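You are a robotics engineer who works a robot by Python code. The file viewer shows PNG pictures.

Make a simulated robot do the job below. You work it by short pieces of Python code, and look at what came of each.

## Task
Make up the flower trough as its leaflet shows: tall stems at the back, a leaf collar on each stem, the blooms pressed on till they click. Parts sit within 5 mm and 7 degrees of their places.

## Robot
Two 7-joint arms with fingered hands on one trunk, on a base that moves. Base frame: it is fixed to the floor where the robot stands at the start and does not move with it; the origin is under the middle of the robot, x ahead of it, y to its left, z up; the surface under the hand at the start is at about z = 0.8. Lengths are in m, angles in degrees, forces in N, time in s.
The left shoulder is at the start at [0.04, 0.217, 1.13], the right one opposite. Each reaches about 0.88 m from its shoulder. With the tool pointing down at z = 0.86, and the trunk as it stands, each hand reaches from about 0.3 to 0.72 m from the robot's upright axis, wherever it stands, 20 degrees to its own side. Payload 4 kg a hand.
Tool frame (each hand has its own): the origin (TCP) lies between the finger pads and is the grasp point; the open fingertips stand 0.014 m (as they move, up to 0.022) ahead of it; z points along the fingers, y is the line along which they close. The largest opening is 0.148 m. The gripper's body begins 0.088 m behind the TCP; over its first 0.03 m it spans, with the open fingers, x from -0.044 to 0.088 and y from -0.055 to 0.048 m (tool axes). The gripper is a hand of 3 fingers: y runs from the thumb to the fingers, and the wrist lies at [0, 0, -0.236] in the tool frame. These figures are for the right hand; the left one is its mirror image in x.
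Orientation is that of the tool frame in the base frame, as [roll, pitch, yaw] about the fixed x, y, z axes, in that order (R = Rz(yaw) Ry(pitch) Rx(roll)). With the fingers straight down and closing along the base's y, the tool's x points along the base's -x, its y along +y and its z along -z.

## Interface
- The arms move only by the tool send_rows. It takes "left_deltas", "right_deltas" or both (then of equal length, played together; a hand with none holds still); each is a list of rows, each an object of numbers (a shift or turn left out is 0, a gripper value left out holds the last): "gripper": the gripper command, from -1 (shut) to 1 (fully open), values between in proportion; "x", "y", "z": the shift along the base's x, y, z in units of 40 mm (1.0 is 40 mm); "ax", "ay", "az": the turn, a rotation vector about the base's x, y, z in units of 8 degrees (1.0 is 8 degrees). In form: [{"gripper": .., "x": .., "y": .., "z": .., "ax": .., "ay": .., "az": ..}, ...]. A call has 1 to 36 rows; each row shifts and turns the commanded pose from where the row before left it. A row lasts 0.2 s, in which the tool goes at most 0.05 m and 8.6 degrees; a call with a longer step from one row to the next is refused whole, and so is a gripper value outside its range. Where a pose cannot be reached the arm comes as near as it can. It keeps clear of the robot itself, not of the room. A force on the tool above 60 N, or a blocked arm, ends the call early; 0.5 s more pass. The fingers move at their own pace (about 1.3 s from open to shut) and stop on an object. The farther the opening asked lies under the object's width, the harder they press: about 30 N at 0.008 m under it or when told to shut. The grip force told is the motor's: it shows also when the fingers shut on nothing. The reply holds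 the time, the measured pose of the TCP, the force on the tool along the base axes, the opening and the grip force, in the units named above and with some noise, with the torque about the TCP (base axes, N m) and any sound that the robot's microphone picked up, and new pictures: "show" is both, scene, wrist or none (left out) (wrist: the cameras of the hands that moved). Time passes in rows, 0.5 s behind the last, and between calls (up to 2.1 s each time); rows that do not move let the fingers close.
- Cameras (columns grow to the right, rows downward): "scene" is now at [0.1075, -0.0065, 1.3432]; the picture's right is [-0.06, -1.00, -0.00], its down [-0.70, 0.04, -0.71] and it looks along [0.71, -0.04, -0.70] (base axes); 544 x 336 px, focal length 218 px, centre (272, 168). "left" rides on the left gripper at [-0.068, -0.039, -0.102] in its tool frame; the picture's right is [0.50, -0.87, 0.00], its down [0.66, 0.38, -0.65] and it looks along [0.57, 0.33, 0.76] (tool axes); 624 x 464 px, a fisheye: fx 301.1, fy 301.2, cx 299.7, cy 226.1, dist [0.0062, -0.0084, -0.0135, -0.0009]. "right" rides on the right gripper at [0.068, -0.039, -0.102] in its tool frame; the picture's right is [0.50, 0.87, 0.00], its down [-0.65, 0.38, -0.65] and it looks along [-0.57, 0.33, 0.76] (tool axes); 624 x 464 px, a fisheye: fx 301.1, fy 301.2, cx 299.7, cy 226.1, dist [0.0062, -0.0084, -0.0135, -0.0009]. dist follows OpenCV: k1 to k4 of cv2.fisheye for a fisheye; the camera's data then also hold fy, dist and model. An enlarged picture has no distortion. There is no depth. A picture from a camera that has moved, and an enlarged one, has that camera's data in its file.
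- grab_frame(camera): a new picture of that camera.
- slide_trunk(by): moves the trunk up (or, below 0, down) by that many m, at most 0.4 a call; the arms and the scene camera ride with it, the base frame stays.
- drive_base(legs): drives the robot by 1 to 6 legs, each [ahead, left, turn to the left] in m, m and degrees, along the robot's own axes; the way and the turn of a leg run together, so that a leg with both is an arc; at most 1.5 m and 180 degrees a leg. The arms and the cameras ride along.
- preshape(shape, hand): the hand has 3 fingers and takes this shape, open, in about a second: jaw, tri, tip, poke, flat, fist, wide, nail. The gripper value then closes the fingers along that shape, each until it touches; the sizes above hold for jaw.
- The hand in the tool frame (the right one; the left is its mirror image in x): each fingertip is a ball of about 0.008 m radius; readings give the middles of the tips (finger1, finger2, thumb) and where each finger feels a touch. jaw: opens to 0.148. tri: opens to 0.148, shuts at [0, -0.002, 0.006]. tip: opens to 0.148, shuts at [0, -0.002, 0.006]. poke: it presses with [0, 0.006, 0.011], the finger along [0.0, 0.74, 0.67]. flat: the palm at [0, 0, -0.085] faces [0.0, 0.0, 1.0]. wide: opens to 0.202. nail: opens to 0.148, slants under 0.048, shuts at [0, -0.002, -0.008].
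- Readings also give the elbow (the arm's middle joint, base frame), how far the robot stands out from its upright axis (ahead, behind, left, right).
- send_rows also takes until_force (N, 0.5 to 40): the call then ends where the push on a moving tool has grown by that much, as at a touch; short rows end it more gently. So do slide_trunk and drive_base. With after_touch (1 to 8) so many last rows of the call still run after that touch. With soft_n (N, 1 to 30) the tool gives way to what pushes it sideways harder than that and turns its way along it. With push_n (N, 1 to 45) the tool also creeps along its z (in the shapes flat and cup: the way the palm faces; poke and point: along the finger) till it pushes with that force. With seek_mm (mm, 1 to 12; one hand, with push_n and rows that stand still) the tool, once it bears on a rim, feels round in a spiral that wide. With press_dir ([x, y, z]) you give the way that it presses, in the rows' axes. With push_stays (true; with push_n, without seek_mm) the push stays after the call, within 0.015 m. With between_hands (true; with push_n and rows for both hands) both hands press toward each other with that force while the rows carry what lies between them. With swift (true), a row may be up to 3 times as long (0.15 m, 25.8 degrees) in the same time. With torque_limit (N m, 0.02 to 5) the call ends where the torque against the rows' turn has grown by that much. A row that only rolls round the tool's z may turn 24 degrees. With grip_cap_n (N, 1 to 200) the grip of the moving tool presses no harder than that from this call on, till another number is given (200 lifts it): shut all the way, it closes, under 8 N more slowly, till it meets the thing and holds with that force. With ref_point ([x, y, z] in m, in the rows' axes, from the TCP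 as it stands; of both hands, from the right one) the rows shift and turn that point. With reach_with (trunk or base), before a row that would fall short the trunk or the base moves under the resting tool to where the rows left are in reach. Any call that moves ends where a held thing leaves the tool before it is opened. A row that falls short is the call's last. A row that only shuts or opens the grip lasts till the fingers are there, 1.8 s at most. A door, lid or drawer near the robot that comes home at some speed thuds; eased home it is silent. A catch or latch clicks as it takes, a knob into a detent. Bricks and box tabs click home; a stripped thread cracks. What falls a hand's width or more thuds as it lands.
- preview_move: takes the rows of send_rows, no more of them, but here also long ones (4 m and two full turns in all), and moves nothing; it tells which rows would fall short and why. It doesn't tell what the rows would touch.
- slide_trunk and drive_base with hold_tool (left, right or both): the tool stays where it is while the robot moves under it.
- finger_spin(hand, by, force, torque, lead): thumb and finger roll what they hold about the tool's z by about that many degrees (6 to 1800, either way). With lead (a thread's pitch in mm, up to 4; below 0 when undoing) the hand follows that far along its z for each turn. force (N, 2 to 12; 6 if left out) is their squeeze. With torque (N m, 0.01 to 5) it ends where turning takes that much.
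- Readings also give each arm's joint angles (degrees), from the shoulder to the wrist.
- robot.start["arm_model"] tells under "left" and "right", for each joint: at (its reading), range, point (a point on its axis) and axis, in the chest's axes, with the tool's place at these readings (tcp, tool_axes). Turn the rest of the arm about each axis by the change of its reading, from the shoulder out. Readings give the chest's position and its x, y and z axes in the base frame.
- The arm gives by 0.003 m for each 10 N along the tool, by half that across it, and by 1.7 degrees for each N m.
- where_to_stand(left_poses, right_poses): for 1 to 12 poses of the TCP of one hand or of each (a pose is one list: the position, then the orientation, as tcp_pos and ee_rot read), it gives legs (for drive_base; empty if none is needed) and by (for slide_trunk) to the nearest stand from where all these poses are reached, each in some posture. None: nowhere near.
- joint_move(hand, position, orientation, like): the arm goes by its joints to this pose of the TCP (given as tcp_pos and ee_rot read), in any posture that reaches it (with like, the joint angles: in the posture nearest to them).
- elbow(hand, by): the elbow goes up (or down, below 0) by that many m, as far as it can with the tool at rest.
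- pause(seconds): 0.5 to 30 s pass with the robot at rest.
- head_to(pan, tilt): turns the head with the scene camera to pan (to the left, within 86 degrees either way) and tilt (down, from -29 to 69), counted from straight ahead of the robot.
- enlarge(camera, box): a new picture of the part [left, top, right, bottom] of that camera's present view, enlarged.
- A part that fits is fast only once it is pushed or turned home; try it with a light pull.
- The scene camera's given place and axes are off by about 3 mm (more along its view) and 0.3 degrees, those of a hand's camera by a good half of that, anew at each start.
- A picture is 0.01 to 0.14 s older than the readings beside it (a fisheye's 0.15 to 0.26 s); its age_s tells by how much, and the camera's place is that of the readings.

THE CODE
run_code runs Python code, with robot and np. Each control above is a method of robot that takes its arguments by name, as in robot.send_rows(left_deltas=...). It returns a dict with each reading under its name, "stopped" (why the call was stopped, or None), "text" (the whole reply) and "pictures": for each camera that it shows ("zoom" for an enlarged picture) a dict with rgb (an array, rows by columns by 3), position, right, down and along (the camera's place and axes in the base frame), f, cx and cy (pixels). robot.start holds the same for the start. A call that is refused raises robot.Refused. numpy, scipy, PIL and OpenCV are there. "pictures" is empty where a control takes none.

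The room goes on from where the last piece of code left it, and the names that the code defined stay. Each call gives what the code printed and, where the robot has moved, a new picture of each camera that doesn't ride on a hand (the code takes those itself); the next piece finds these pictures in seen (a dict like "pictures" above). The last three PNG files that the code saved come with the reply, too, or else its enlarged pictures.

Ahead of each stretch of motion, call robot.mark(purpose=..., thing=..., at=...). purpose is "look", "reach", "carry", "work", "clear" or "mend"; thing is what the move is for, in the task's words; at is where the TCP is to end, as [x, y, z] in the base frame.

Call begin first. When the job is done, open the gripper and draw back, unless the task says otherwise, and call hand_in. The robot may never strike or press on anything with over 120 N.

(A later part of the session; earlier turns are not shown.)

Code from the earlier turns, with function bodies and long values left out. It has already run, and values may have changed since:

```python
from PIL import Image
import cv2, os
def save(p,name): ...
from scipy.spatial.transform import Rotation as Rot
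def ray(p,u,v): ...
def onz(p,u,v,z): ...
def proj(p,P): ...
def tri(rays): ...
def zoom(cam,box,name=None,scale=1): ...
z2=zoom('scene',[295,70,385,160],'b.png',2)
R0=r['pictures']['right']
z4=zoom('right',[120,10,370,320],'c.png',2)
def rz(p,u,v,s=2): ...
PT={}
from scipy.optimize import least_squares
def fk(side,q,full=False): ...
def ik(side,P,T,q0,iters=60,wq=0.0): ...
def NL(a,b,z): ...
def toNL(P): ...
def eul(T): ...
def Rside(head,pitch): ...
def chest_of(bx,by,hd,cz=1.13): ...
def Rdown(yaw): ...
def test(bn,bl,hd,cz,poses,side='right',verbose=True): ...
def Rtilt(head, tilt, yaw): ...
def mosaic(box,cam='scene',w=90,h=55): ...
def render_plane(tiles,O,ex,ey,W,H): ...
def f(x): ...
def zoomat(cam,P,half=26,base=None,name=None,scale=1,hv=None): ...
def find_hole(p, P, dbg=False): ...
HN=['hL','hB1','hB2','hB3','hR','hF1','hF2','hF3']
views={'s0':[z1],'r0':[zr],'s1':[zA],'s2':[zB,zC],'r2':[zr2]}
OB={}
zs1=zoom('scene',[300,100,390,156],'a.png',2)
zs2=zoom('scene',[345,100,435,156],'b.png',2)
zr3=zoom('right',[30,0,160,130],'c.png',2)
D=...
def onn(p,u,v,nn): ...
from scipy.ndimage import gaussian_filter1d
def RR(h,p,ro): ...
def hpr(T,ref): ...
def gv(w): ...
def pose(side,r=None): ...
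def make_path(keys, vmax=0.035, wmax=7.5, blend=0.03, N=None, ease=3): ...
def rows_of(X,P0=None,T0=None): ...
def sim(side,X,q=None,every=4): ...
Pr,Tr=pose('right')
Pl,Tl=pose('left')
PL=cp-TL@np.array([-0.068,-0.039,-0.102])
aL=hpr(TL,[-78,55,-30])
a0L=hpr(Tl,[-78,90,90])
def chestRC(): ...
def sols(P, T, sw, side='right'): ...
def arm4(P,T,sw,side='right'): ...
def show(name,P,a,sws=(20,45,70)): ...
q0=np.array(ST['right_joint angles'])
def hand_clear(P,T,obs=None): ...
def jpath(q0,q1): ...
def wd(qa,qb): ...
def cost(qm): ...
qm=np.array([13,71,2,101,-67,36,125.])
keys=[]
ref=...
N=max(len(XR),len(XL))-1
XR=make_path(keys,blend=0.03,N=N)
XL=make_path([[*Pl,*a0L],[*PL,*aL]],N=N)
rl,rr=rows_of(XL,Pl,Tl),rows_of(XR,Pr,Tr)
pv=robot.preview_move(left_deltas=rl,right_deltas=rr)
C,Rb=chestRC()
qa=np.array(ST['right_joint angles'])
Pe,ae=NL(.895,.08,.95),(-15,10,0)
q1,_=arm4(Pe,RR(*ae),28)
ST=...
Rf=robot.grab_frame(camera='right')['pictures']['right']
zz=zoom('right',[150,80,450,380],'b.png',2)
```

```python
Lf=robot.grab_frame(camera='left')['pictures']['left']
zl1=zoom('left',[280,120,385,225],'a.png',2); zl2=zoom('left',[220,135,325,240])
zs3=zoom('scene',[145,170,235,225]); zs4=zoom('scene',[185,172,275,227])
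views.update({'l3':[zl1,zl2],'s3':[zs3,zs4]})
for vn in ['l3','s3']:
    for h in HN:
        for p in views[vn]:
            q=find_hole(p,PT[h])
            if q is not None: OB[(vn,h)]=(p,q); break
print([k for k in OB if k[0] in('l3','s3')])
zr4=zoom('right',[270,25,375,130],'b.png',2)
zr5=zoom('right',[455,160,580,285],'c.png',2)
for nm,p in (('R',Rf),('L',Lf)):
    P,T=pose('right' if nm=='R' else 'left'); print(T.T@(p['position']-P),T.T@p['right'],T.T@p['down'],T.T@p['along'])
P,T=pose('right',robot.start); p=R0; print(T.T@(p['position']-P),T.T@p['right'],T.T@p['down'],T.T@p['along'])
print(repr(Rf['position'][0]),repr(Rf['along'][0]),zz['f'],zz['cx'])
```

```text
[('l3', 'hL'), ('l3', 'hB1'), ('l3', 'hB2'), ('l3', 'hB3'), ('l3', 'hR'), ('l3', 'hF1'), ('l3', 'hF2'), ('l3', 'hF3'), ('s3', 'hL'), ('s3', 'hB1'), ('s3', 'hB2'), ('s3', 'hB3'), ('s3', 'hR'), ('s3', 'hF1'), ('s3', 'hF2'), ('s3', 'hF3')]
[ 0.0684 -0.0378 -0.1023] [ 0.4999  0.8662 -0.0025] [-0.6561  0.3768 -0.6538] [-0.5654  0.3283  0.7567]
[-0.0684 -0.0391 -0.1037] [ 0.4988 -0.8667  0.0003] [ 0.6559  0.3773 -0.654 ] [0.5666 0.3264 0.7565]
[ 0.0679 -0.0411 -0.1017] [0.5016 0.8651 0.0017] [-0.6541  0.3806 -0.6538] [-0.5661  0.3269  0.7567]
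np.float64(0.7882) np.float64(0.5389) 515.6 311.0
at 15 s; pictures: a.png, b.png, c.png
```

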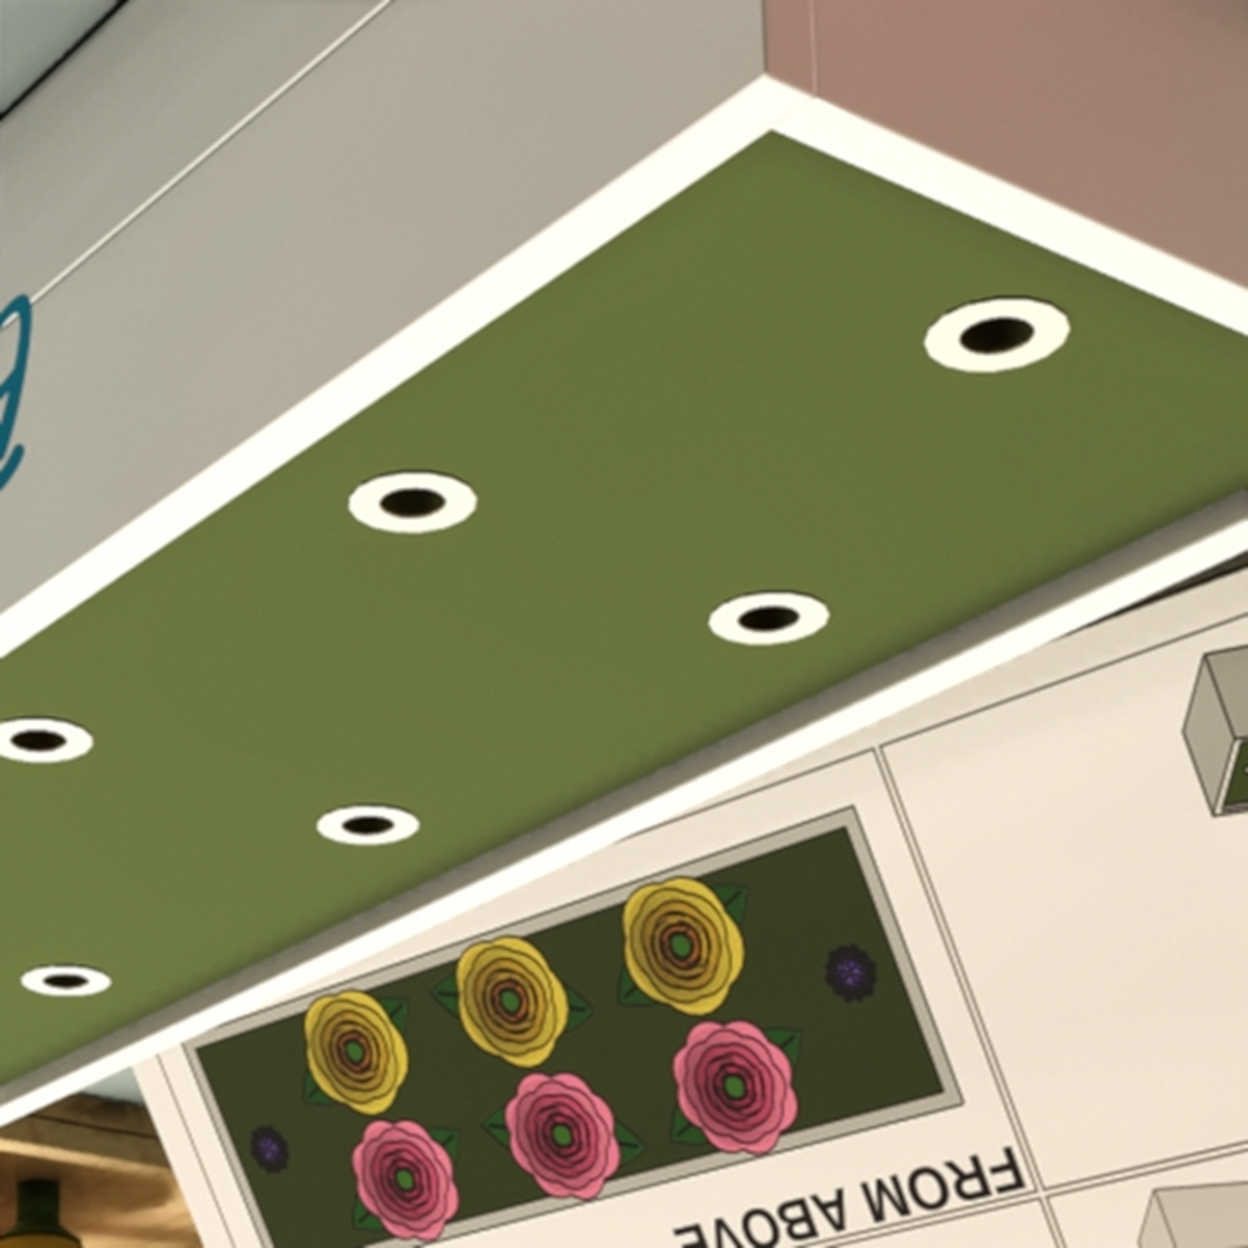

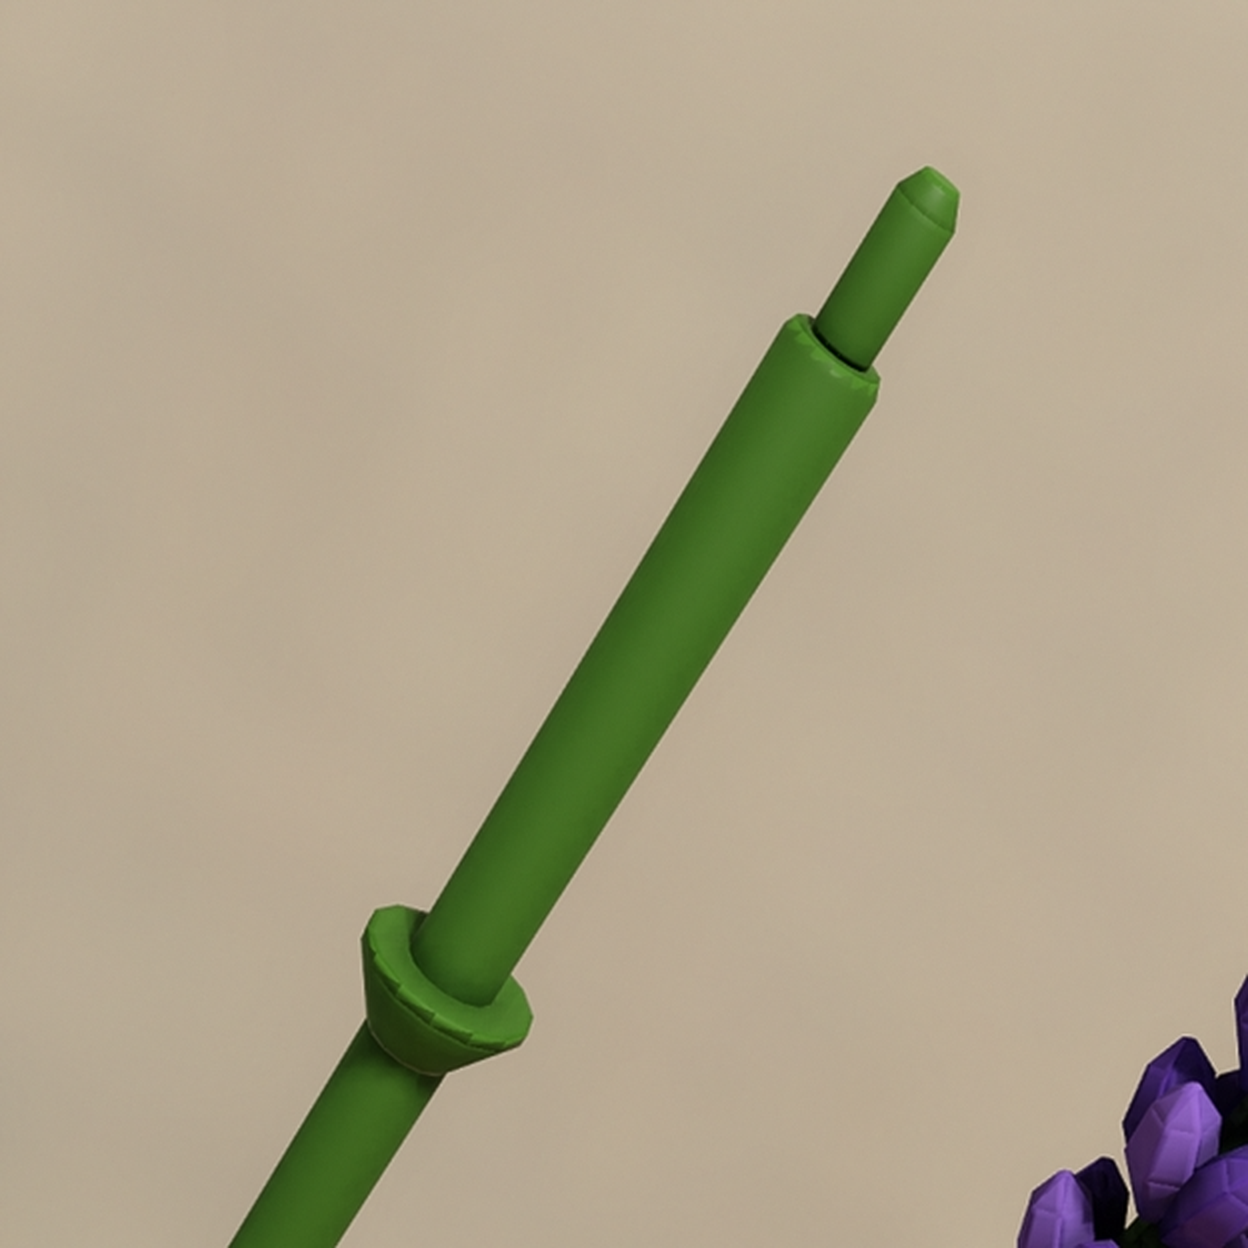

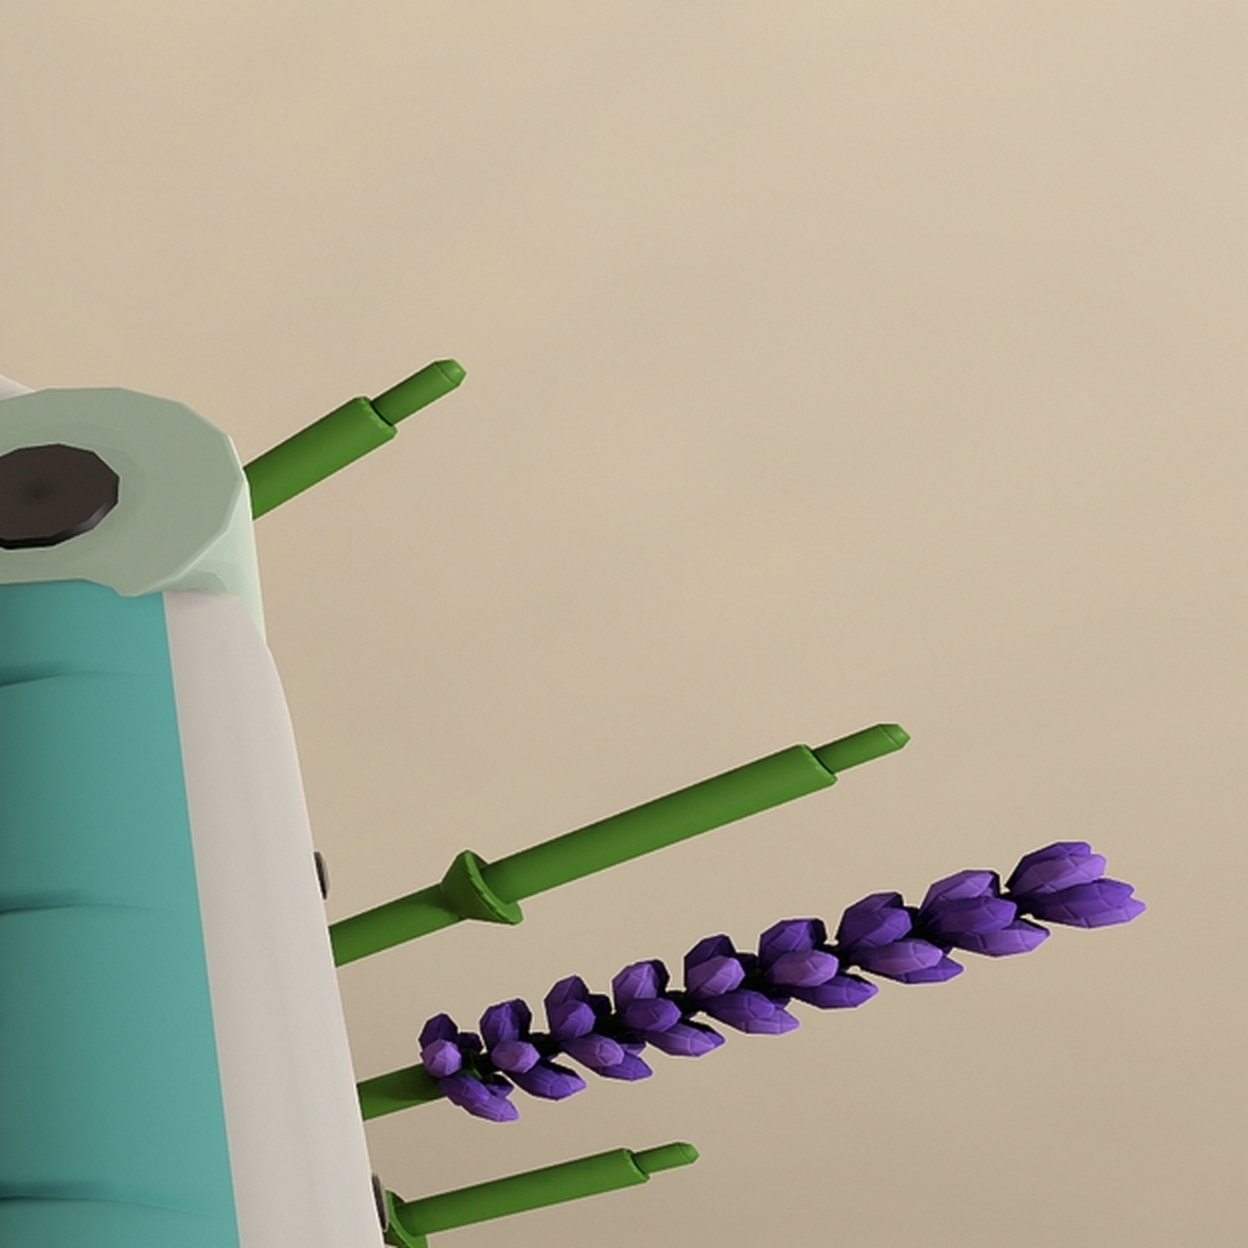

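```python
camof={'s':'scene','r':'right','l':'left'}
BA=[]  # (cam,pic,uv,pointname,sigma_px)
for (vn,h),(p,q) in OB.items(): BA.append((camof[vn[0]],p,q,h,0.3))
def add(cam,p,name,u,v,s=2,sig=1.0): BA.append((cam,p,np.array([(u+.5)/s-.5,(v+.5)/s-.5]),name,sig))
for k,v in D.items():
    if k[-1] in 'fb' and k!='s2b':
        for p,u,vv in v: add('right' if p is zr3 else 'scene',p,k,u,vv)
add('scene',zs2,'s6b',490,316); add('right',zr5,'s6b',494,888); add('right',zr4,'s1b',452,968,sig=1.5)
for k,uv in dict(s1f=(435,501),s2f=(614,601),s3f=(777,689),s3b=(842,636),s4f=(926,769),s5f=(1061,841)).items(): add('right',zz,k,*uv)
for k,(a,b) in {'s1f':((386,311),(589,1148)),'s2f':((475,324),(532,1115)),'s3f':((567,339),(471,1079)),'s3b':((577,297),(457,1111)),'s4f':((660,353),(404,1041))}.items():
    add('scene',z2,k,*a); add('right',z4,k,*b)
CAL={c:np.zeros(6) for c in ('scene','right','left')}
def cal(p,cam,x=None):
    x=CAL[cam] if x is None else x
    Rw=np.c_[p['right'],p['down'],p['along']]; U,_,Vt=np.linalg.svd(Rw); Rw=U@Vt
    R2=Rw@Rot.from_rotvec(x[3:]).as_matrix()
    q=dict(p); q.update(position=np.array(p['position'])+Rw@x[:3],right=R2[:,0],down=R2[:,1],along=R2[:,2],cam=cam,raw=p); return q
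def run_ba(verbose=True):
    names=sorted({b[3] for b in BA}); cams=['scene','right','left']
    x0=np.r_[np.concatenate([CAL[c] for c in cams]),np.concatenate([PT[k] for k in names])]
    ix={k:18+3*i for i,k in enumerate(names)}
    pri=np.r_[[.003,.003,.005]+[np.radians(.3)]*3,([.0017,.0017,.0025]+[np.radians(.17)]*3)*2]
    def f(x):
        cache={}; r=[]
        for cam,p,q,k,sg in BA:
            if id(p) not in cache: cache[id(p)]=cal(p,cam,x[6*cams.index(cam):][:6])
            r.append((proj(cache[id(p)],x[ix[k]:ix[k]+3])-q)/sg)
        return np.r_[np.concatenate(r),x[:18]/pri]
    s=least_squares(f,x0,x_scale=1e-3,loss='soft_l1')
    for i,c in enumerate(cams): CAL[c]=s.x[6*i:6*i+6]
    for k in names: PT[k]=s.x[ix[k]:ix[k]+3]
    cov=np.linalg.inv(s.jac.T@s.jac); sd=np.sqrt(np.diag(cov))
    if verbose:
        for i,c in enumerate(cams): print(c,(CAL[c][:3]*1e3).round(2),np.degrees(CAL[c][3:]).round(3),'sd',(sd[6*i:6*i+3]*1e3).round(2))
        print('rms',np.sqrt(np.mean(s.fun[:-18]**2)),'max',np.abs(s.fun[:-18]).max())
        for k in names: print(k,toNL(PT[k]),(sd[ix[k]:ix[k]+3]*1e3).round(2))
    return s
s=run_ba()
res=s.fun[:-18].reshape(-1,2)
for b,r_ in zip(BA,res):
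    if np.abs(r_).max()>2: print(b[0],b[3],r_)
```

```text
scene [-0.57 -3.85 -4.33] [-0.054  0.106  0.07 ] sd [1.   1.05 0.47]
right [-0.2   1.01 -4.33] [-0.066  0.098  0.132] sd [0.79 0.45 0.6 ]
left [ 3.45  1.34 -0.99] [-0.083 -0.404  0.088] sd [1.34 1.29 0.96]
rms 52.68943626781232 max 516.6262219508885
hB1 [0.7072 0.5514 0.8709] [0.52 0.27 0.9 ]
hB2 [0.7054 0.4659 0.8706] [0.5  0.26 0.89]
hB3 [0.7038 0.3807 0.8702] [0.5  0.25 0.9 ]
hF1 [0.6511 0.5523 0.8709] [0.5  0.28 0.87]
hF2 [0.6495 0.4669 0.8705] [0.48 0.26 0.86]
hF3 [0.6481 0.3817 0.8701] [0.47 0.25 0.91]
hL [0.6805 0.6173 0.8712] [0.54 0.3  0.91]
hR [0.676  0.3166 0.868 ] [0.55 0.28 0.87]
s1b [0.9795 0.0942 0.958 ] [2.5  1.28 1.49]
s1f [0.9822 0.0938 0.8526] [1.65 0.83 1.83]
s2f [0.981  0.0416 0.853 ] [1.52 1.06 1.83]
s3b [ 0.9816 -0.0108  0.8803] [1.1  0.97 1.32]
s3f [ 0.9804 -0.0104  0.8531] [1.21 1.08 1.55]
s4b [ 0.979  -0.0619  0.9573] [2.32 2.36 2.72]
s4f [ 0.9791 -0.0619  0.8543] [1.03 1.13 1.39]
s5b [ 0.9789 -0.1136  0.8827] [2.1  2.52 2.94]
s5f [ 0.978  -0.1127  0.8554] [0.98 1.4  1.52]
s6b [ 0.9778 -0.1644  0.9576] [0.69 1.31 0.76]
s6f [ 0.9768 -0.1637  0.856 ] [1.87 2.62 2.91]
s7f [ 0.9773 -0.2155  0.8549] [1.73 3.   3.01]
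scene hR [1.3869 2.6331]
right hB3 [1.9196 3.1777]
right hR [-5.8513 -1.0726]
right hF3 [0.1883 4.0932]
right hR [-7.3194  1.087 ]
left hB3 [ 6.0404 -0.3856]
left hR [-516.6262   98.1469]
left hF3 [-494.4573 -108.5127]
at 15 s; pictures: none, as the robot has not moved
```

```python
BA=[b for b in BA if not (b[0]=='left' and b[3] in('hR','hF3','hB3'))]
for h in ('hR','hF3','hB3'):
    q=find_hole(zl2,PT[h]-[0,0,0.006]); print(h,q,proj(zl2,PT[h]-[0,0,0.006]))
    if q is not None: BA.append(('left',zl2,q,h,0.3))
s=run_ba()
res=s.fun[:-18].reshape(-1,2)
for b,r_ in zip(BA,res):
    if np.abs(r_).max()>2: print(b[0],b[3],r_)
```

```text
hR [225.0567 436.0122] [230.7134 420.1684]
hF3 [235.5325 367.6432] [238.9121 355.2787]
hB3 [390.6478 400.6205] [391.5655 389.4845]
scene [-2.01 -2.81 -3.82] [-0.02   0.191  0.045] sd [0.93 0.92 0.45]
right [-0.67  1.43 -3.89] [0.006 0.128 0.123] sd [0.77 0.43 0.58]
left [0.71 1.1  1.06] [0.078 0.012 0.154] sd [0.85 1.17 0.85]
rms 0.5467464762612464 max 2.6063847291185978
hB1 [0.7072 0.5516 0.8699] [0.48 0.25 0.84]
hB2 [0.7058 0.4664 0.8692] [0.45 0.23 0.82]
hB3 [0.7043 0.3812 0.8685] [0.43 0.22 0.8 ]
hF1 [0.6511 0.5525 0.8699] [0.45 0.26 0.82]
hF2 [0.6498 0.4674 0.8693] [0.44 0.24 0.79]
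hF3 [0.6482 0.3821 0.8686] [0.41 0.23 0.79]
hL [0.6803 0.6172 0.8703] [0.5  0.28 0.86]
hR [0.6752 0.3166 0.8681] [0.41 0.21 0.8 ]
s1b [0.9801 0.0943 0.9573] [2.75 1.42 1.57]
s1f [0.9826 0.0938 0.8518] [1.64 0.82 1.81]
s2f [0.9816 0.0416 0.8521] [1.5  1.06 1.81]
s3b [ 0.982  -0.0109  0.8796] [1.1 1.  1.3]
s3f [ 0.9809 -0.0106  0.8523] [1.16 1.03 1.5 ]
s4b [ 0.9807 -0.0626  0.9557] [2.29 2.33 2.67]
s4f [ 0.9796 -0.0621  0.8535] [0.99 1.08 1.35]
s5b [ 0.9803 -0.1144  0.8812] [2.07 2.5  2.89]
s5f [ 0.9788 -0.1132  0.8544] [0.95 1.38 1.49]
s6b [ 0.9781 -0.1646  0.957 ] [0.67 1.31 0.74]
s6f [ 0.9782 -0.1646  0.8545] [1.82 2.57 2.84]
s7f [ 0.9788 -0.2167  0.8534] [1.68 2.93 2.93]
left hF2 [-2.6064 -0.7151]
at 15 s; pictures: none, as the robot has not moved
```

```python
a_=np.radians(40.85)
MR=np.c_[[0.5,0.8660,0],[-0.8660*np.cos(a_),0.5*np.cos(a_),-np.sin(a_)],[-0.8660*np.sin(a_),0.5*np.sin(a_),np.cos(a_)]]
Mt=np.array([0.068,-0.0393,-0.102])
def tool_from(p):
    p=p.get('raw',p)
    Rw=np.c_[p['right'],p['down'],p['along']]; T=Rot.from_matrix(Rw@MR.T).as_matrix()
    return np.array(p['position'])-T@Mt,T
def overlay(p,items,name,s=2):
    im=cv2.resize(np.asarray(p['rgb']).astype(np.uint8),None,fx=s,fy=s,interpolation=cv2.INTER_CUBIC)
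    for pts,col in items:
        uv=np.array([(proj(p,P)+.5)*s-.5 for P in pts])
        if len(uv)==1: cv2.drawMarker(im,tuple(int(round(x)) for x in uv[0]),col,cv2.MARKER_CROSS,12,1)
        else: cv2.polylines(im,[np.round(uv*16).astype(np.int32)],False,col,1,cv2.LINE_AA,4)
    if name: Image.fromarray(im).save(name)
    return im
def circ(Cc,r,nrm):
    nrm=np.array(nrm,float)/np.linalg.norm(nrm); a=np.cross(nrm,[0.3,0.5,0.8]); a/=np.linalg.norm(a); b=np.cross(nrm,a)
    return [Cc+r*(a*np.cos(t)+b*np.sin(t)) for t in np.linspace(0,2*np.pi,49)]
P,T=tool_from(Rf); print(P,ST['right_tcp_pos'],hpr(T,[-15,10,0]))
zt=zoom('right',[195,115,415,335])
pc=cal(zt,'right'); it=[]
for tip in ST['right_fingertips']:
    W=P+T@np.array(tip); it.append((circ(W,0.008,W-pc['position']),(255,0,0)))
    W2=W+pc['position']-zt['position']; it.append((circ(W2,0.008,W2-pc['position']),(255,255,0)))
overlay(pc,it,'a.png');
```

```text
[ 0.8635 -0.2471  0.9516] [0.8641, -0.2455, 0.951] [-14.931   10.1092  -0.2215]
at 15 s; pictures: a.png
```

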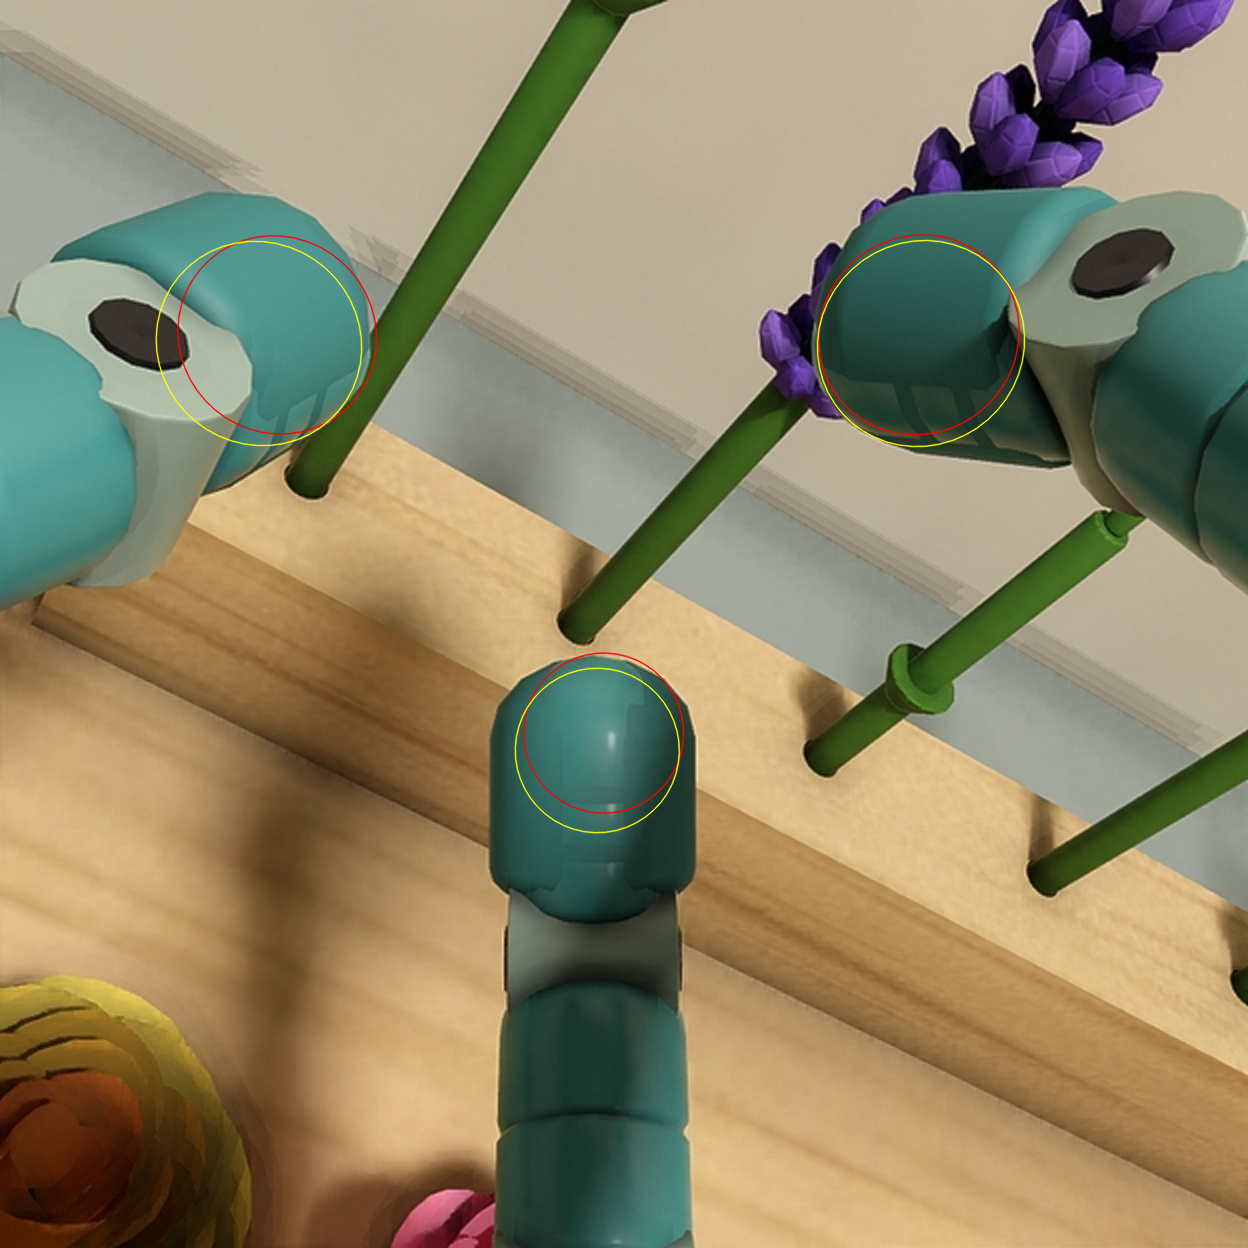

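```python
from scipy.ndimage import map_coordinates
def frame(cam): return cal(robot.grab_frame(camera=cam)['pictures'][cam],cam)
def shot(cam,P,half=52,base=None,hv=None):
    base=base or frame(cam)
    if cam=='scene': half=half*45/52; hv=half*336/544
    return cal(zoomat(cam,P,half,base,hv=hv),cam)
def cur():
    global ANG
    P,T=tool_from(robot.grab_frame(camera='right')['pictures']['right']); ANG=hpr(T,ANG); return P,T
ANG=np.array([-15,10,0.]); WID=0.044
def brief(r):
    print('t',r['t'],'stop',r['stopped'],'F',r['right_ft_force'],'M',r['right_moment'],'w',r['right_width'],'grip',r['right_grip_force'],'q',np.round(r['right_joint angles']).astype(int),'el',toNL(np.array(r['right_elbow'])).round(2))
    known=('t:','left_','right_tcp','right_ee','right_ft','right_moment','right_width','right_grip','right_shape','right_joint','right_elbow','trunk','robot x','stands','chest','head','left joints','right joints')
    for ln in r['text'].split('\n'):
        if not ln.startswith(known): print('   ',ln)
def plan(keys,**kw):
    P,T=cur(); ks=[[*P,*ANG,WID]]; w=WID
    for k in keys:
        a=k[1] if len(k)>1 and k[1] is not None else ks[-1][3:6]
        if len(k)>2: w=k[2]
        ks.append([*k[0],*a,w])
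    X=make_path(ks,**kw); rows=rows_of(X,P,T)
    if all(len(k)<3 for k in keys):
        for r_ in rows: r_.pop('gripper')
    return X,rows
def go(keys,send={},check=True,**kw):
    global ST,ANG,WID
    X,rows=plan(keys,**kw)
    assert len(rows)<=36,len(rows)
    if check:
        pv=robot.preview_move(right_deltas=rows)
        if not pv['text'].startswith('every row'): print(pv['text']); raise RuntimeError('short')
    ST=robot.send_rows(right_deltas=rows,**send); WID=X[-1,6]; ANG=X[-1,3:6].copy()
    P,T=cur(); print('rows',len(rows),'at',toNL(P),'err mm',(toNL(P-X[-1,:3])*1e3).round(1),'ang',ANG.round(1)); brief(ST)
    return ST
def mark(purpose,thing,at): robot.mark(purpose=purpose,thing=thing,at=[round(float(x),4) for x in at])
def rod_points(p,A,B,rad=0.003,search=0.008,N=24):
    # centre points of a green rod in picture p, near the segment A-B
    im=np.asarray(p['rgb']).astype(np.float32); H,W=im.shape[:2]; out=[]
    for t in np.linspace(0,1,N):
        Q=A+(B-A)*t; c=proj(p,Q); d=proj(p,Q+(B-A)*0.01)-c; d/=np.linalg.norm(d); nn=np.array([-d[1],d[0]])
        v=Q-p['position']; sd=np.cross(v,B-A); sd/=np.linalg.norm(sd)
        ppm=abs((proj(p,Q+sd*0.001)-c)@nn)/0.001; hw=rad*ppm
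        s=np.arange(-(search+rad)*ppm-4,(search+rad)*ppm+4,0.25)
        pr=np.zeros((len(s),3))
        xy=c+s[:,None]*nn; ins=(xy[:,0]>1)&(xy[:,0]<W-2)&(xy[:,1]>1)&(xy[:,1]<H-2)
        if ins.mean()<0.6: continue
        for o in (-1.5,0,1.5):
            q=xy+o*d
            pr+=np.c_[[map_coordinates(im[...,k],[q[:,1],q[:,0]],order=1,mode='nearest') for k in range(3)]].T/3
        pr=gaussian_filter1d(pr,2.5,axis=0); R,G,Bl=pr.T+2
        green=(G>1.28*R)&(G>1.6*Bl)&ins
        gr=np.linalg.norm(np.gradient(np.sqrt(pr+2),axis=0),axis=1)
        k=int(round(hw*4)); cs=np.r_[0,np.cumsum(green)]; best=None
        ii=np.arange(k+8,len(s)-k-8)
        if len(ii)==0: continue
        inside=(cs[ii+k]-cs[ii-k])/(2*k); i=ii[np.argmax(inside+0.5*np.minimum(gr[ii-k],gr[ii+k])/gr.max())]
        if (cs[i+k]-cs[i-k])/(2*k)<0.7: continue
        m=max(6,int(0.22*k)); e=[]
        for j in (i-k,i+k):
            a0,a1=max(j-m,1),min(j+m,len(s)-2); e.append(s[a0+np.argmax(gr[a0:a1+1])])
        w=(e[1]-e[0])/2/ppm
        if abs(w/rad-1)<0.2: out.append((c+nn*(e[0]+e[1])/2,t,w,ppm))
    return out
def fit_rod(pics,A,B,rad=0.003,search=0.008,prior=0.01,verbose=True,segs=None):
    # A and B may shift sideways; returns the fitted A,B
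    A=np.array(A,float);B=np.array(B,float); u=(B-A)/np.linalg.norm(B-A); e1=np.cross(u,[0,1,0.01]); e1/=np.linalg.norm(e1); e2=np.cross(u,e1)
    A0,B0=A.copy(),B.copy()
    for it in range(2):
        obs=[]
        for i,p in enumerate(pics):
            for uv,t,w,ppm in rod_points(p,A,B,rad,search if it==0 else 0.0025): obs.append((i,ray(p,*uv),w))
        def f(x):
            a=A0+x[0]*e1+x[1]*e2; b=B0+x[2]*e1+x[3]*e2; r=[]
            for i,(o,d),w in obs:
                c=np.cross(d,b-a); r.append((a-o)@c/np.linalg.norm(c)/2e-4)
            return np.r_[r,x/prior]
        s=least_squares(f,np.zeros(4),x_scale=1e-3,loss='cauchy' if it else 'soft_l1'); x=s.x
        A=A0+x[0]*e1+x[1]*e2; B=B0+x[2]*e1+x[3]*e2
    if verbose:
        for i,p in enumerate(pics):
            m=[j for j,o in enumerate(obs) if o[0]==i]
            if m: print('   ',p['cam'],len(m),'res mm %.2f +- %.2f'%(np.median(s.fun[m])*0.2,np.std(s.fun[m])*0.2),'rad %.2f'%(1e3*np.median([obs[j][2] for j in m])))
            else: print('   ',p['cam'],0)
    return A,B
pics=[cal(zz,'right'),cal(zs1,'scene'),cal(z2,'scene'),cal(zr3,'right')]
A,B=fit_rod(pics,PT['s1f']+[0,0,0.006],PT['s1b']-[0,0,0.008]); print(toNL(A),toNL(B))
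G=A+(B-A)*(0.929-A[2])/(B[2]-A[2]); aG=(-15,10,0); TG=RR(*aG); PG=G-TG@np.array([0,-0.004,0.005])
mark('reach','tall stem',PG)
go([(PG-TG[:,2]*0.03,aG),(PG,aG)],vmax=0.025)
P,T=cur(); Rf=frame('right'); p1=shot('right',G,110,Rf); p2=shot('scene',G)
A2,B2=fit_rod([p1,pics[0],p2],A,B); print(toNL(A2),toNL(B2)); G=A2+(B2-A2)*(0.929-A2[2])/(B2[2]-A2[2]); print('in tool',T.T@(G-P))
overlay(p1,[([A2,B2],(255,0,0))],'a.png'); overlay(p2,[([A2,B2],(255,0,0))],'b.png');
```

```text
right 19 res mm 0.01 +- 0.16 rad 3.28
    scene 20 res mm -0.00 +- 0.04 rad 3.25
    scene 0
    right 15 res mm -1.02 +- 0.04 rad 3.19
[0.9782 0.0946 0.8577] [0.9788 0.0945 0.9492]
rows 6 at [0.973  0.0902 0.9295] err mm [-1.2  0.2 -0.4] ang [-15.3   9.9   0.2]
t 16.4 stop None F [0.2, 0.1, -0.7] M [0.01, 0.02, 0.01] w 0.0445 grip 0.1 q [  7  25  19  94   4 -37 127] el [ 0.48 -0.02  0.91]
    right_fingertips: [[0.0267, 0.0148, 0.0052], [-0.0247, 0.0152, 0.0047], [0.0001, -0.0302, 0.0063]]
    right 21 res mm 0.05 +- 0.60 rad 3.50
    right 20 res mm 0.00 +- 0.18 rad 3.41
    scene 4 res mm -0.49 +- 0.14 rad 3.24
[0.9851 0.094  0.8576] [0.9822 0.0942 0.9492]
in tool [ 0.0013 -0.003   0.0101]
at 16 s; pictures: scene, a.png, b.png
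```

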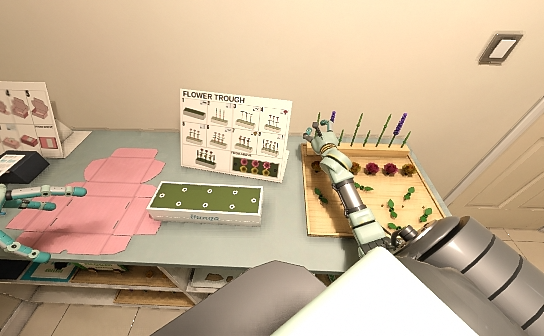

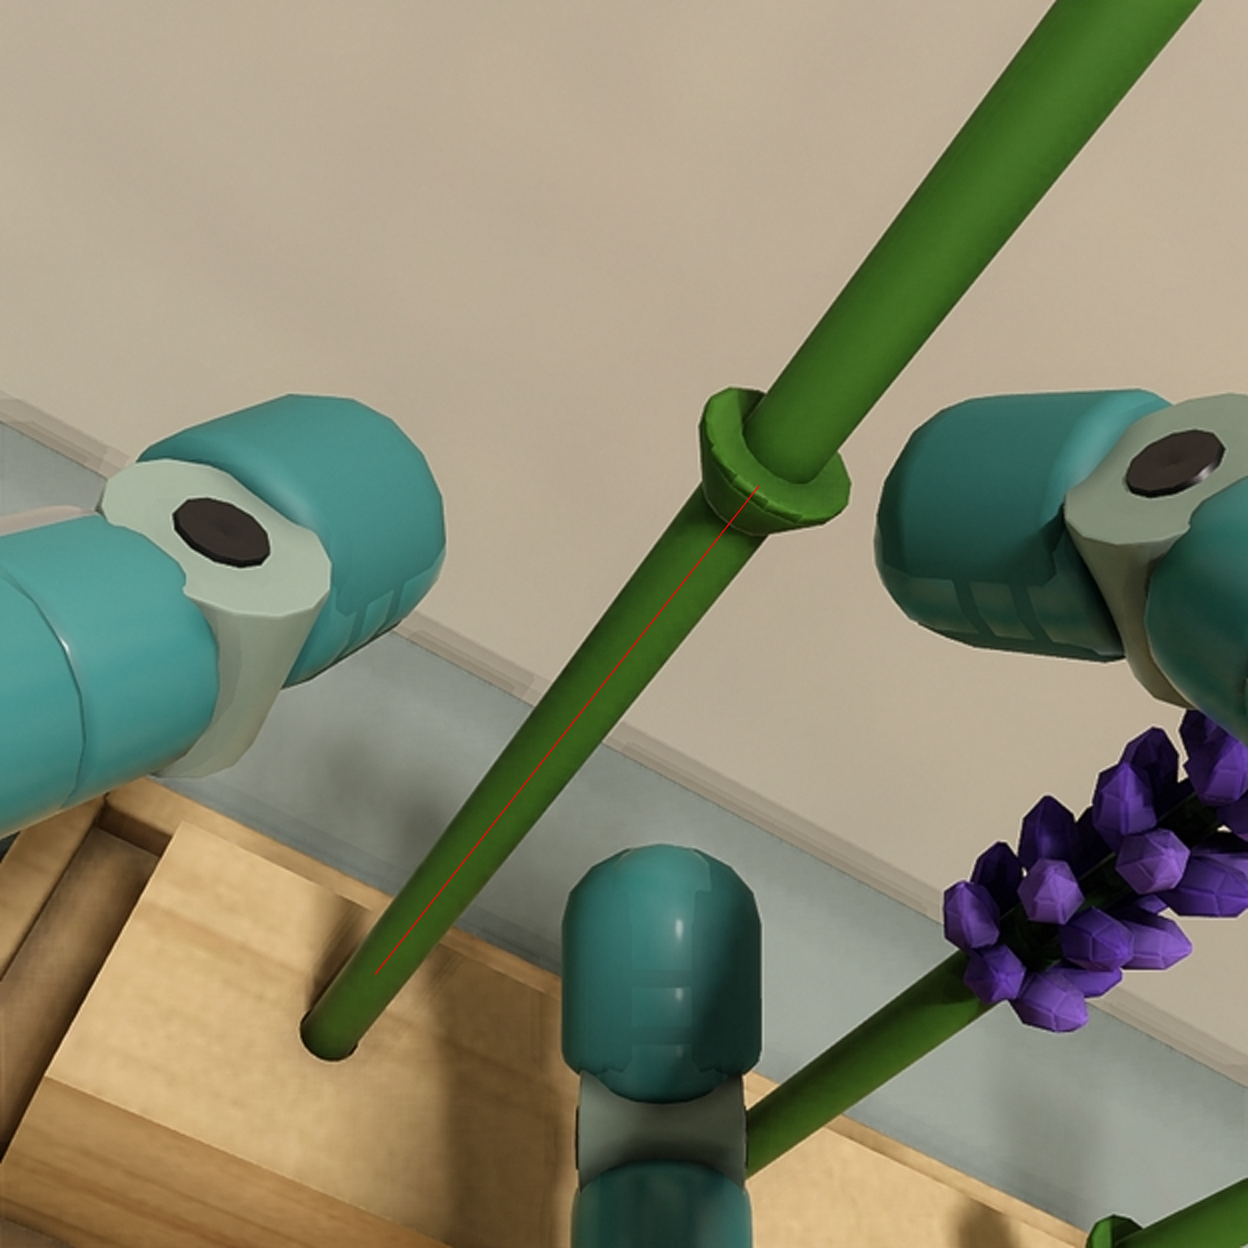

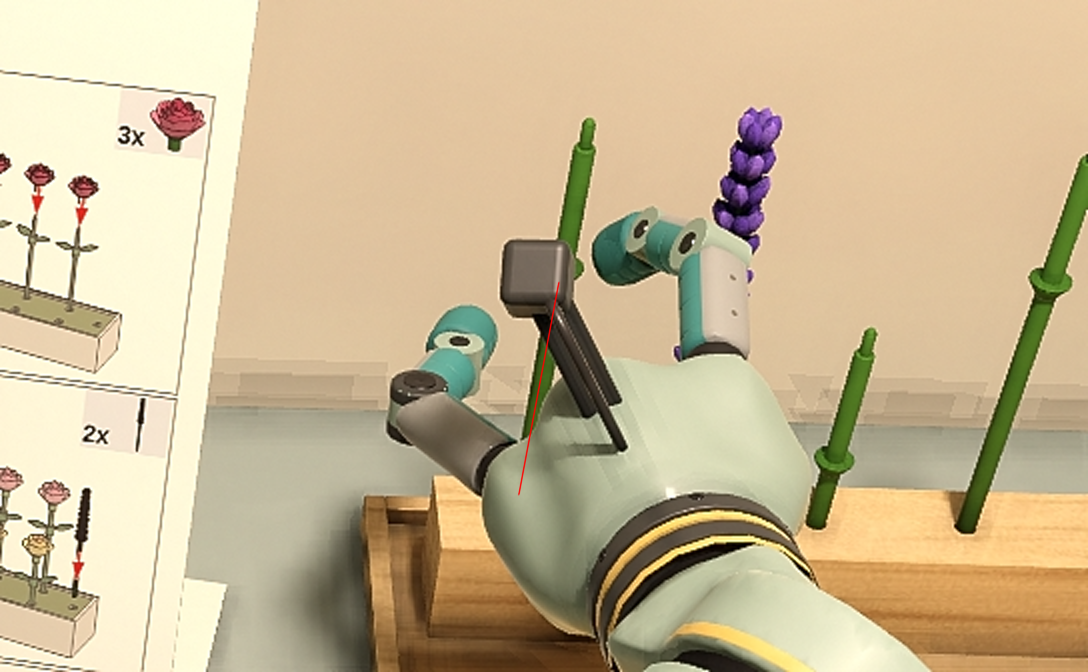

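```python
add('right',p1['raw'],'s1f',331,1031,sig=1.5); add('right',p1['raw'],'s1b',779,450,sig=2)
for k,uv in dict(s3f=(816,523),s3b=(834,459),s4f=(966,527),s4b=(1050,280)).items(): add('scene',p2['raw'],k,*uv)
s=run_ba()
p1=cal(p1['raw'],'right'); pz=cal(zz,'right')
for pics in ([p1,pz],[p1,pz,cal(zs1,'scene')],[p1,cal(zs1,'scene')]):
    A2,B2=fit_rod(pics,PT['s1f']+[0,0,0.006],PT['s1b']-[0,0,0.008],rad=0.00325); print(toNL(A2),toNL(B2)); G=A2+(B2-A2)*(0.929-A2[2])/(B2[2]-A2[2]); print('in tool',T.T@(G-P))
overlay(p1,[([A2,B2],(255,0,0))],'a.png');
```

```text
scene [-2.08 -2.99 -3.98] [-0.019  0.205  0.046] sd [0.93 0.93 0.45]
right [-0.02  0.93 -4.  ] [-0.055  0.059  0.094] sd [0.75 0.43 0.56]
left [0.86 1.09 1.07] [ 0.051 -0.004  0.172] sd [0.85 1.14 0.85]
rms 0.906496909459535 max 7.374696804961189
hB1 [0.7073 0.5516 0.87  ] [0.47 0.25 0.82]
hB2 [0.7059 0.4664 0.8694] [0.44 0.24 0.8 ]
hB3 [0.7044 0.3811 0.8688] [0.42 0.22 0.79]
hF1 [0.6512 0.5524 0.8701] [0.44 0.26 0.8 ]
hF2 [0.6499 0.4674 0.8694] [0.43 0.24 0.78]
hF3 [0.6483 0.382  0.8688] [0.4  0.23 0.77]
hL [0.6804 0.6172 0.8705] [0.49 0.28 0.84]
hR [0.6752 0.3165 0.8683] [0.4  0.22 0.79]
s1b [0.9775 0.0945 0.9587] [2.46 1.35 1.51]
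s1f [0.9784 0.0942 0.8549] [1.33 0.88 1.66]
s2f [0.9815 0.0415 0.8526] [1.5  1.06 1.82]
s3b [ 0.982  -0.0109  0.8801] [1.09 0.97 1.3 ]
s3f [ 0.9809 -0.0106  0.8526] [1.18 1.05 1.52]
s4b [ 0.9798 -0.0621  0.9568] [2.38 2.31 2.54]
s4f [ 0.9796 -0.0621  0.8538] [1.01 1.09 1.37]
s5b [ 0.9798 -0.1142  0.8818] [2.05 2.49 2.88]
s5f [ 0.9787 -0.1131  0.8548] [0.99 1.44 1.53]
s6b [ 0.9786 -0.1649  0.9572] [0.67 1.31 0.73]
s6f [ 0.9777 -0.1644  0.8551] [1.83 2.61 2.85]
s7f [ 0.9782 -0.2163  0.8541] [1.69 2.99 2.96]
    right 24 res mm 0.01 +- 0.29 rad 3.61
    right 19 res mm 0.00 +- 0.26 rad 3.42
[0.9845 0.094  0.861 ] [0.9848 0.0938 0.9508]
in tool [ 0.0016 -0.0025  0.0119]
    right 24 res mm 0.04 +- 0.50 rad 3.58
    right 19 res mm 0.02 +- 0.15 rad 3.39
    scene 18 res mm -0.67 +- 0.06 rad 3.31
[0.9844 0.0939 0.861 ] [0.9846 0.0939 0.9508]
in tool [ 0.0015 -0.0025  0.0117]
    right 19 res mm 0.03 +- 0.49 rad 3.50
    scene 22 res mm -0.01 +- 0.22 rad 3.38
[0.9875 0.0925 0.861 ] [0.986  0.0929 0.9508]
in tool [ 0.0018 -0.0013  0.0134]
at 16 s; pictures: a.png
```

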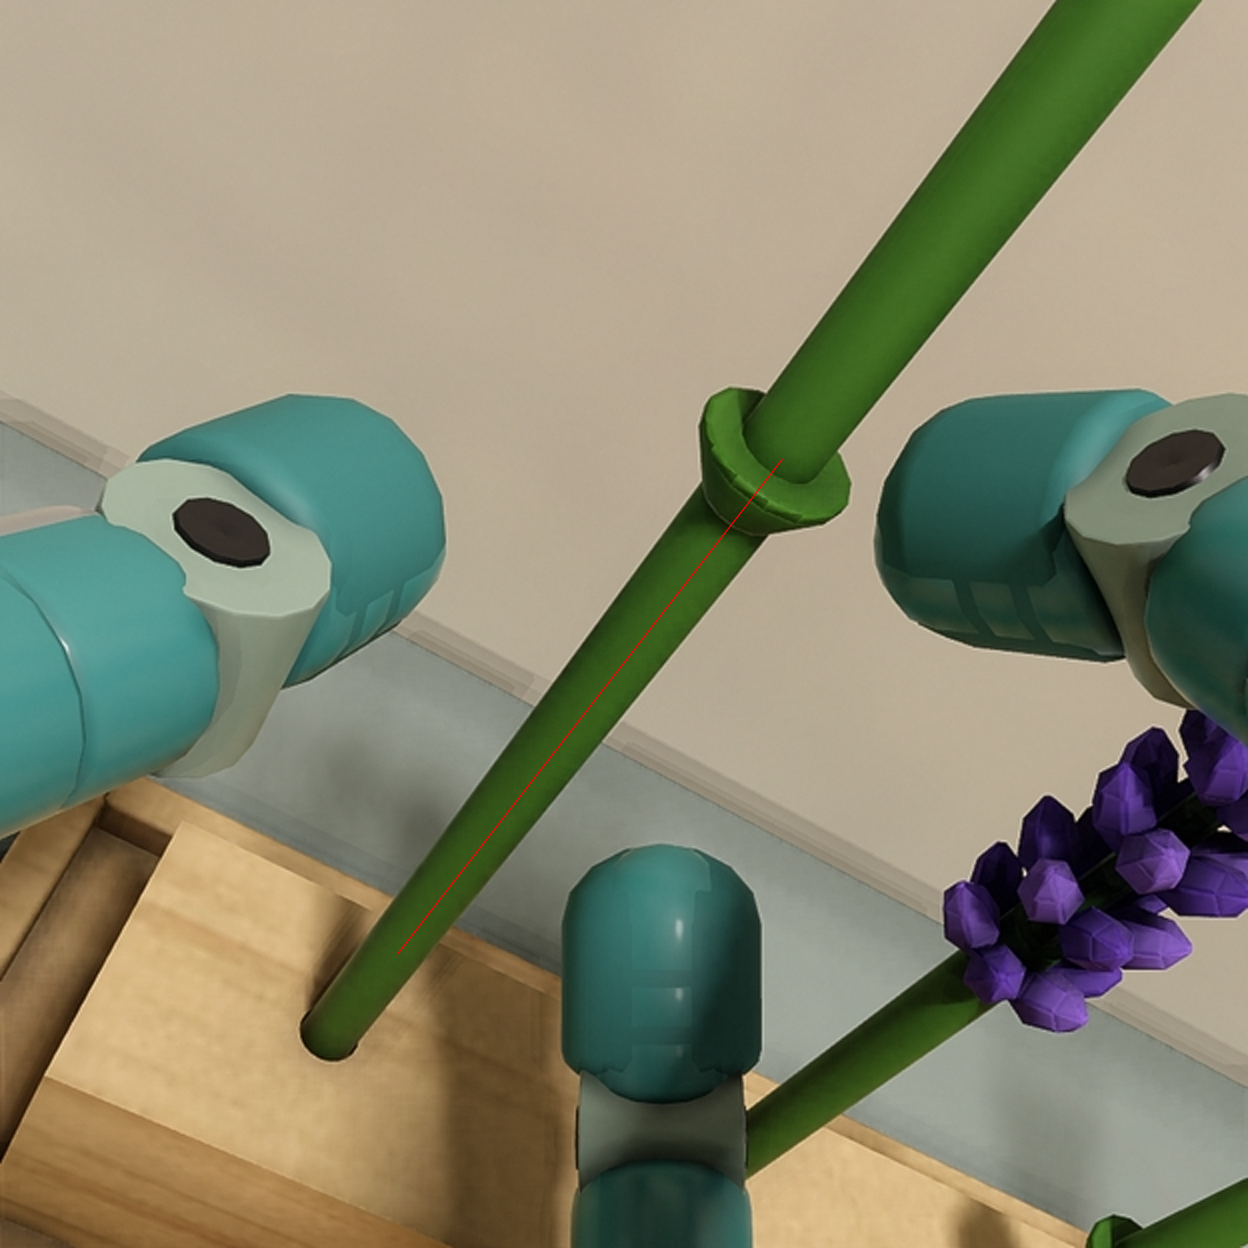

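```python
Pn,Tn=cur(); print(toNL(P),toNL(Pn),ANG)
Rf=frame('right'); p1n=shot('right',G,110,Rf); print(p1n['age_s'],p1['age_s'],p1n['f'],p1n['cx'],p1n['cy'])
it=[([A2,B2],(255,0,0))]
im=overlay(p1n,it,None)
for uv,t,w,ppm in rod_points(p1n,A2,B2,0.00325):
    cv2.circle(im,tuple(int(x) for x in (uv+.5)*2),2,(255,255,0),-1); print(round(t,2),round(w*1e3,2),round(ppm),end='; ')
Image.fromarray(im).save('a.png')
```

```text
[0.973  0.0902 0.9295] [0.973  0.0902 0.9295] [-15.2603   9.9178   0.2387]
0.233 0.233 742.9 314.2 432.8
0.0 3.68 3944; 0.04 3.62 4002; 0.09 3.66 4062; 0.13 3.61 4124; 0.17 3.67 4187; 0.22 3.64 4253; 0.26 3.67 4320; 0.3 3.7 4390; 0.35 3.7 4462; 0.39 3.72 4536; 0.43 3.71 4613; 0.48 3.68 4693; 0.52 3.69 4776; 0.57 3.73 4861; 0.61 3.69 4949; 0.65 3.69 5041; 0.7 3.67 5136; 0.74 3.7 5235; 0.78 3.7 5338; 0.83 3.7 5445; 0.87 3.69 5556; 0.91 3.66 5672; 0.96 3.39 5793; 1.0 3.55 5920;
at 16 s; pictures: a.png
```

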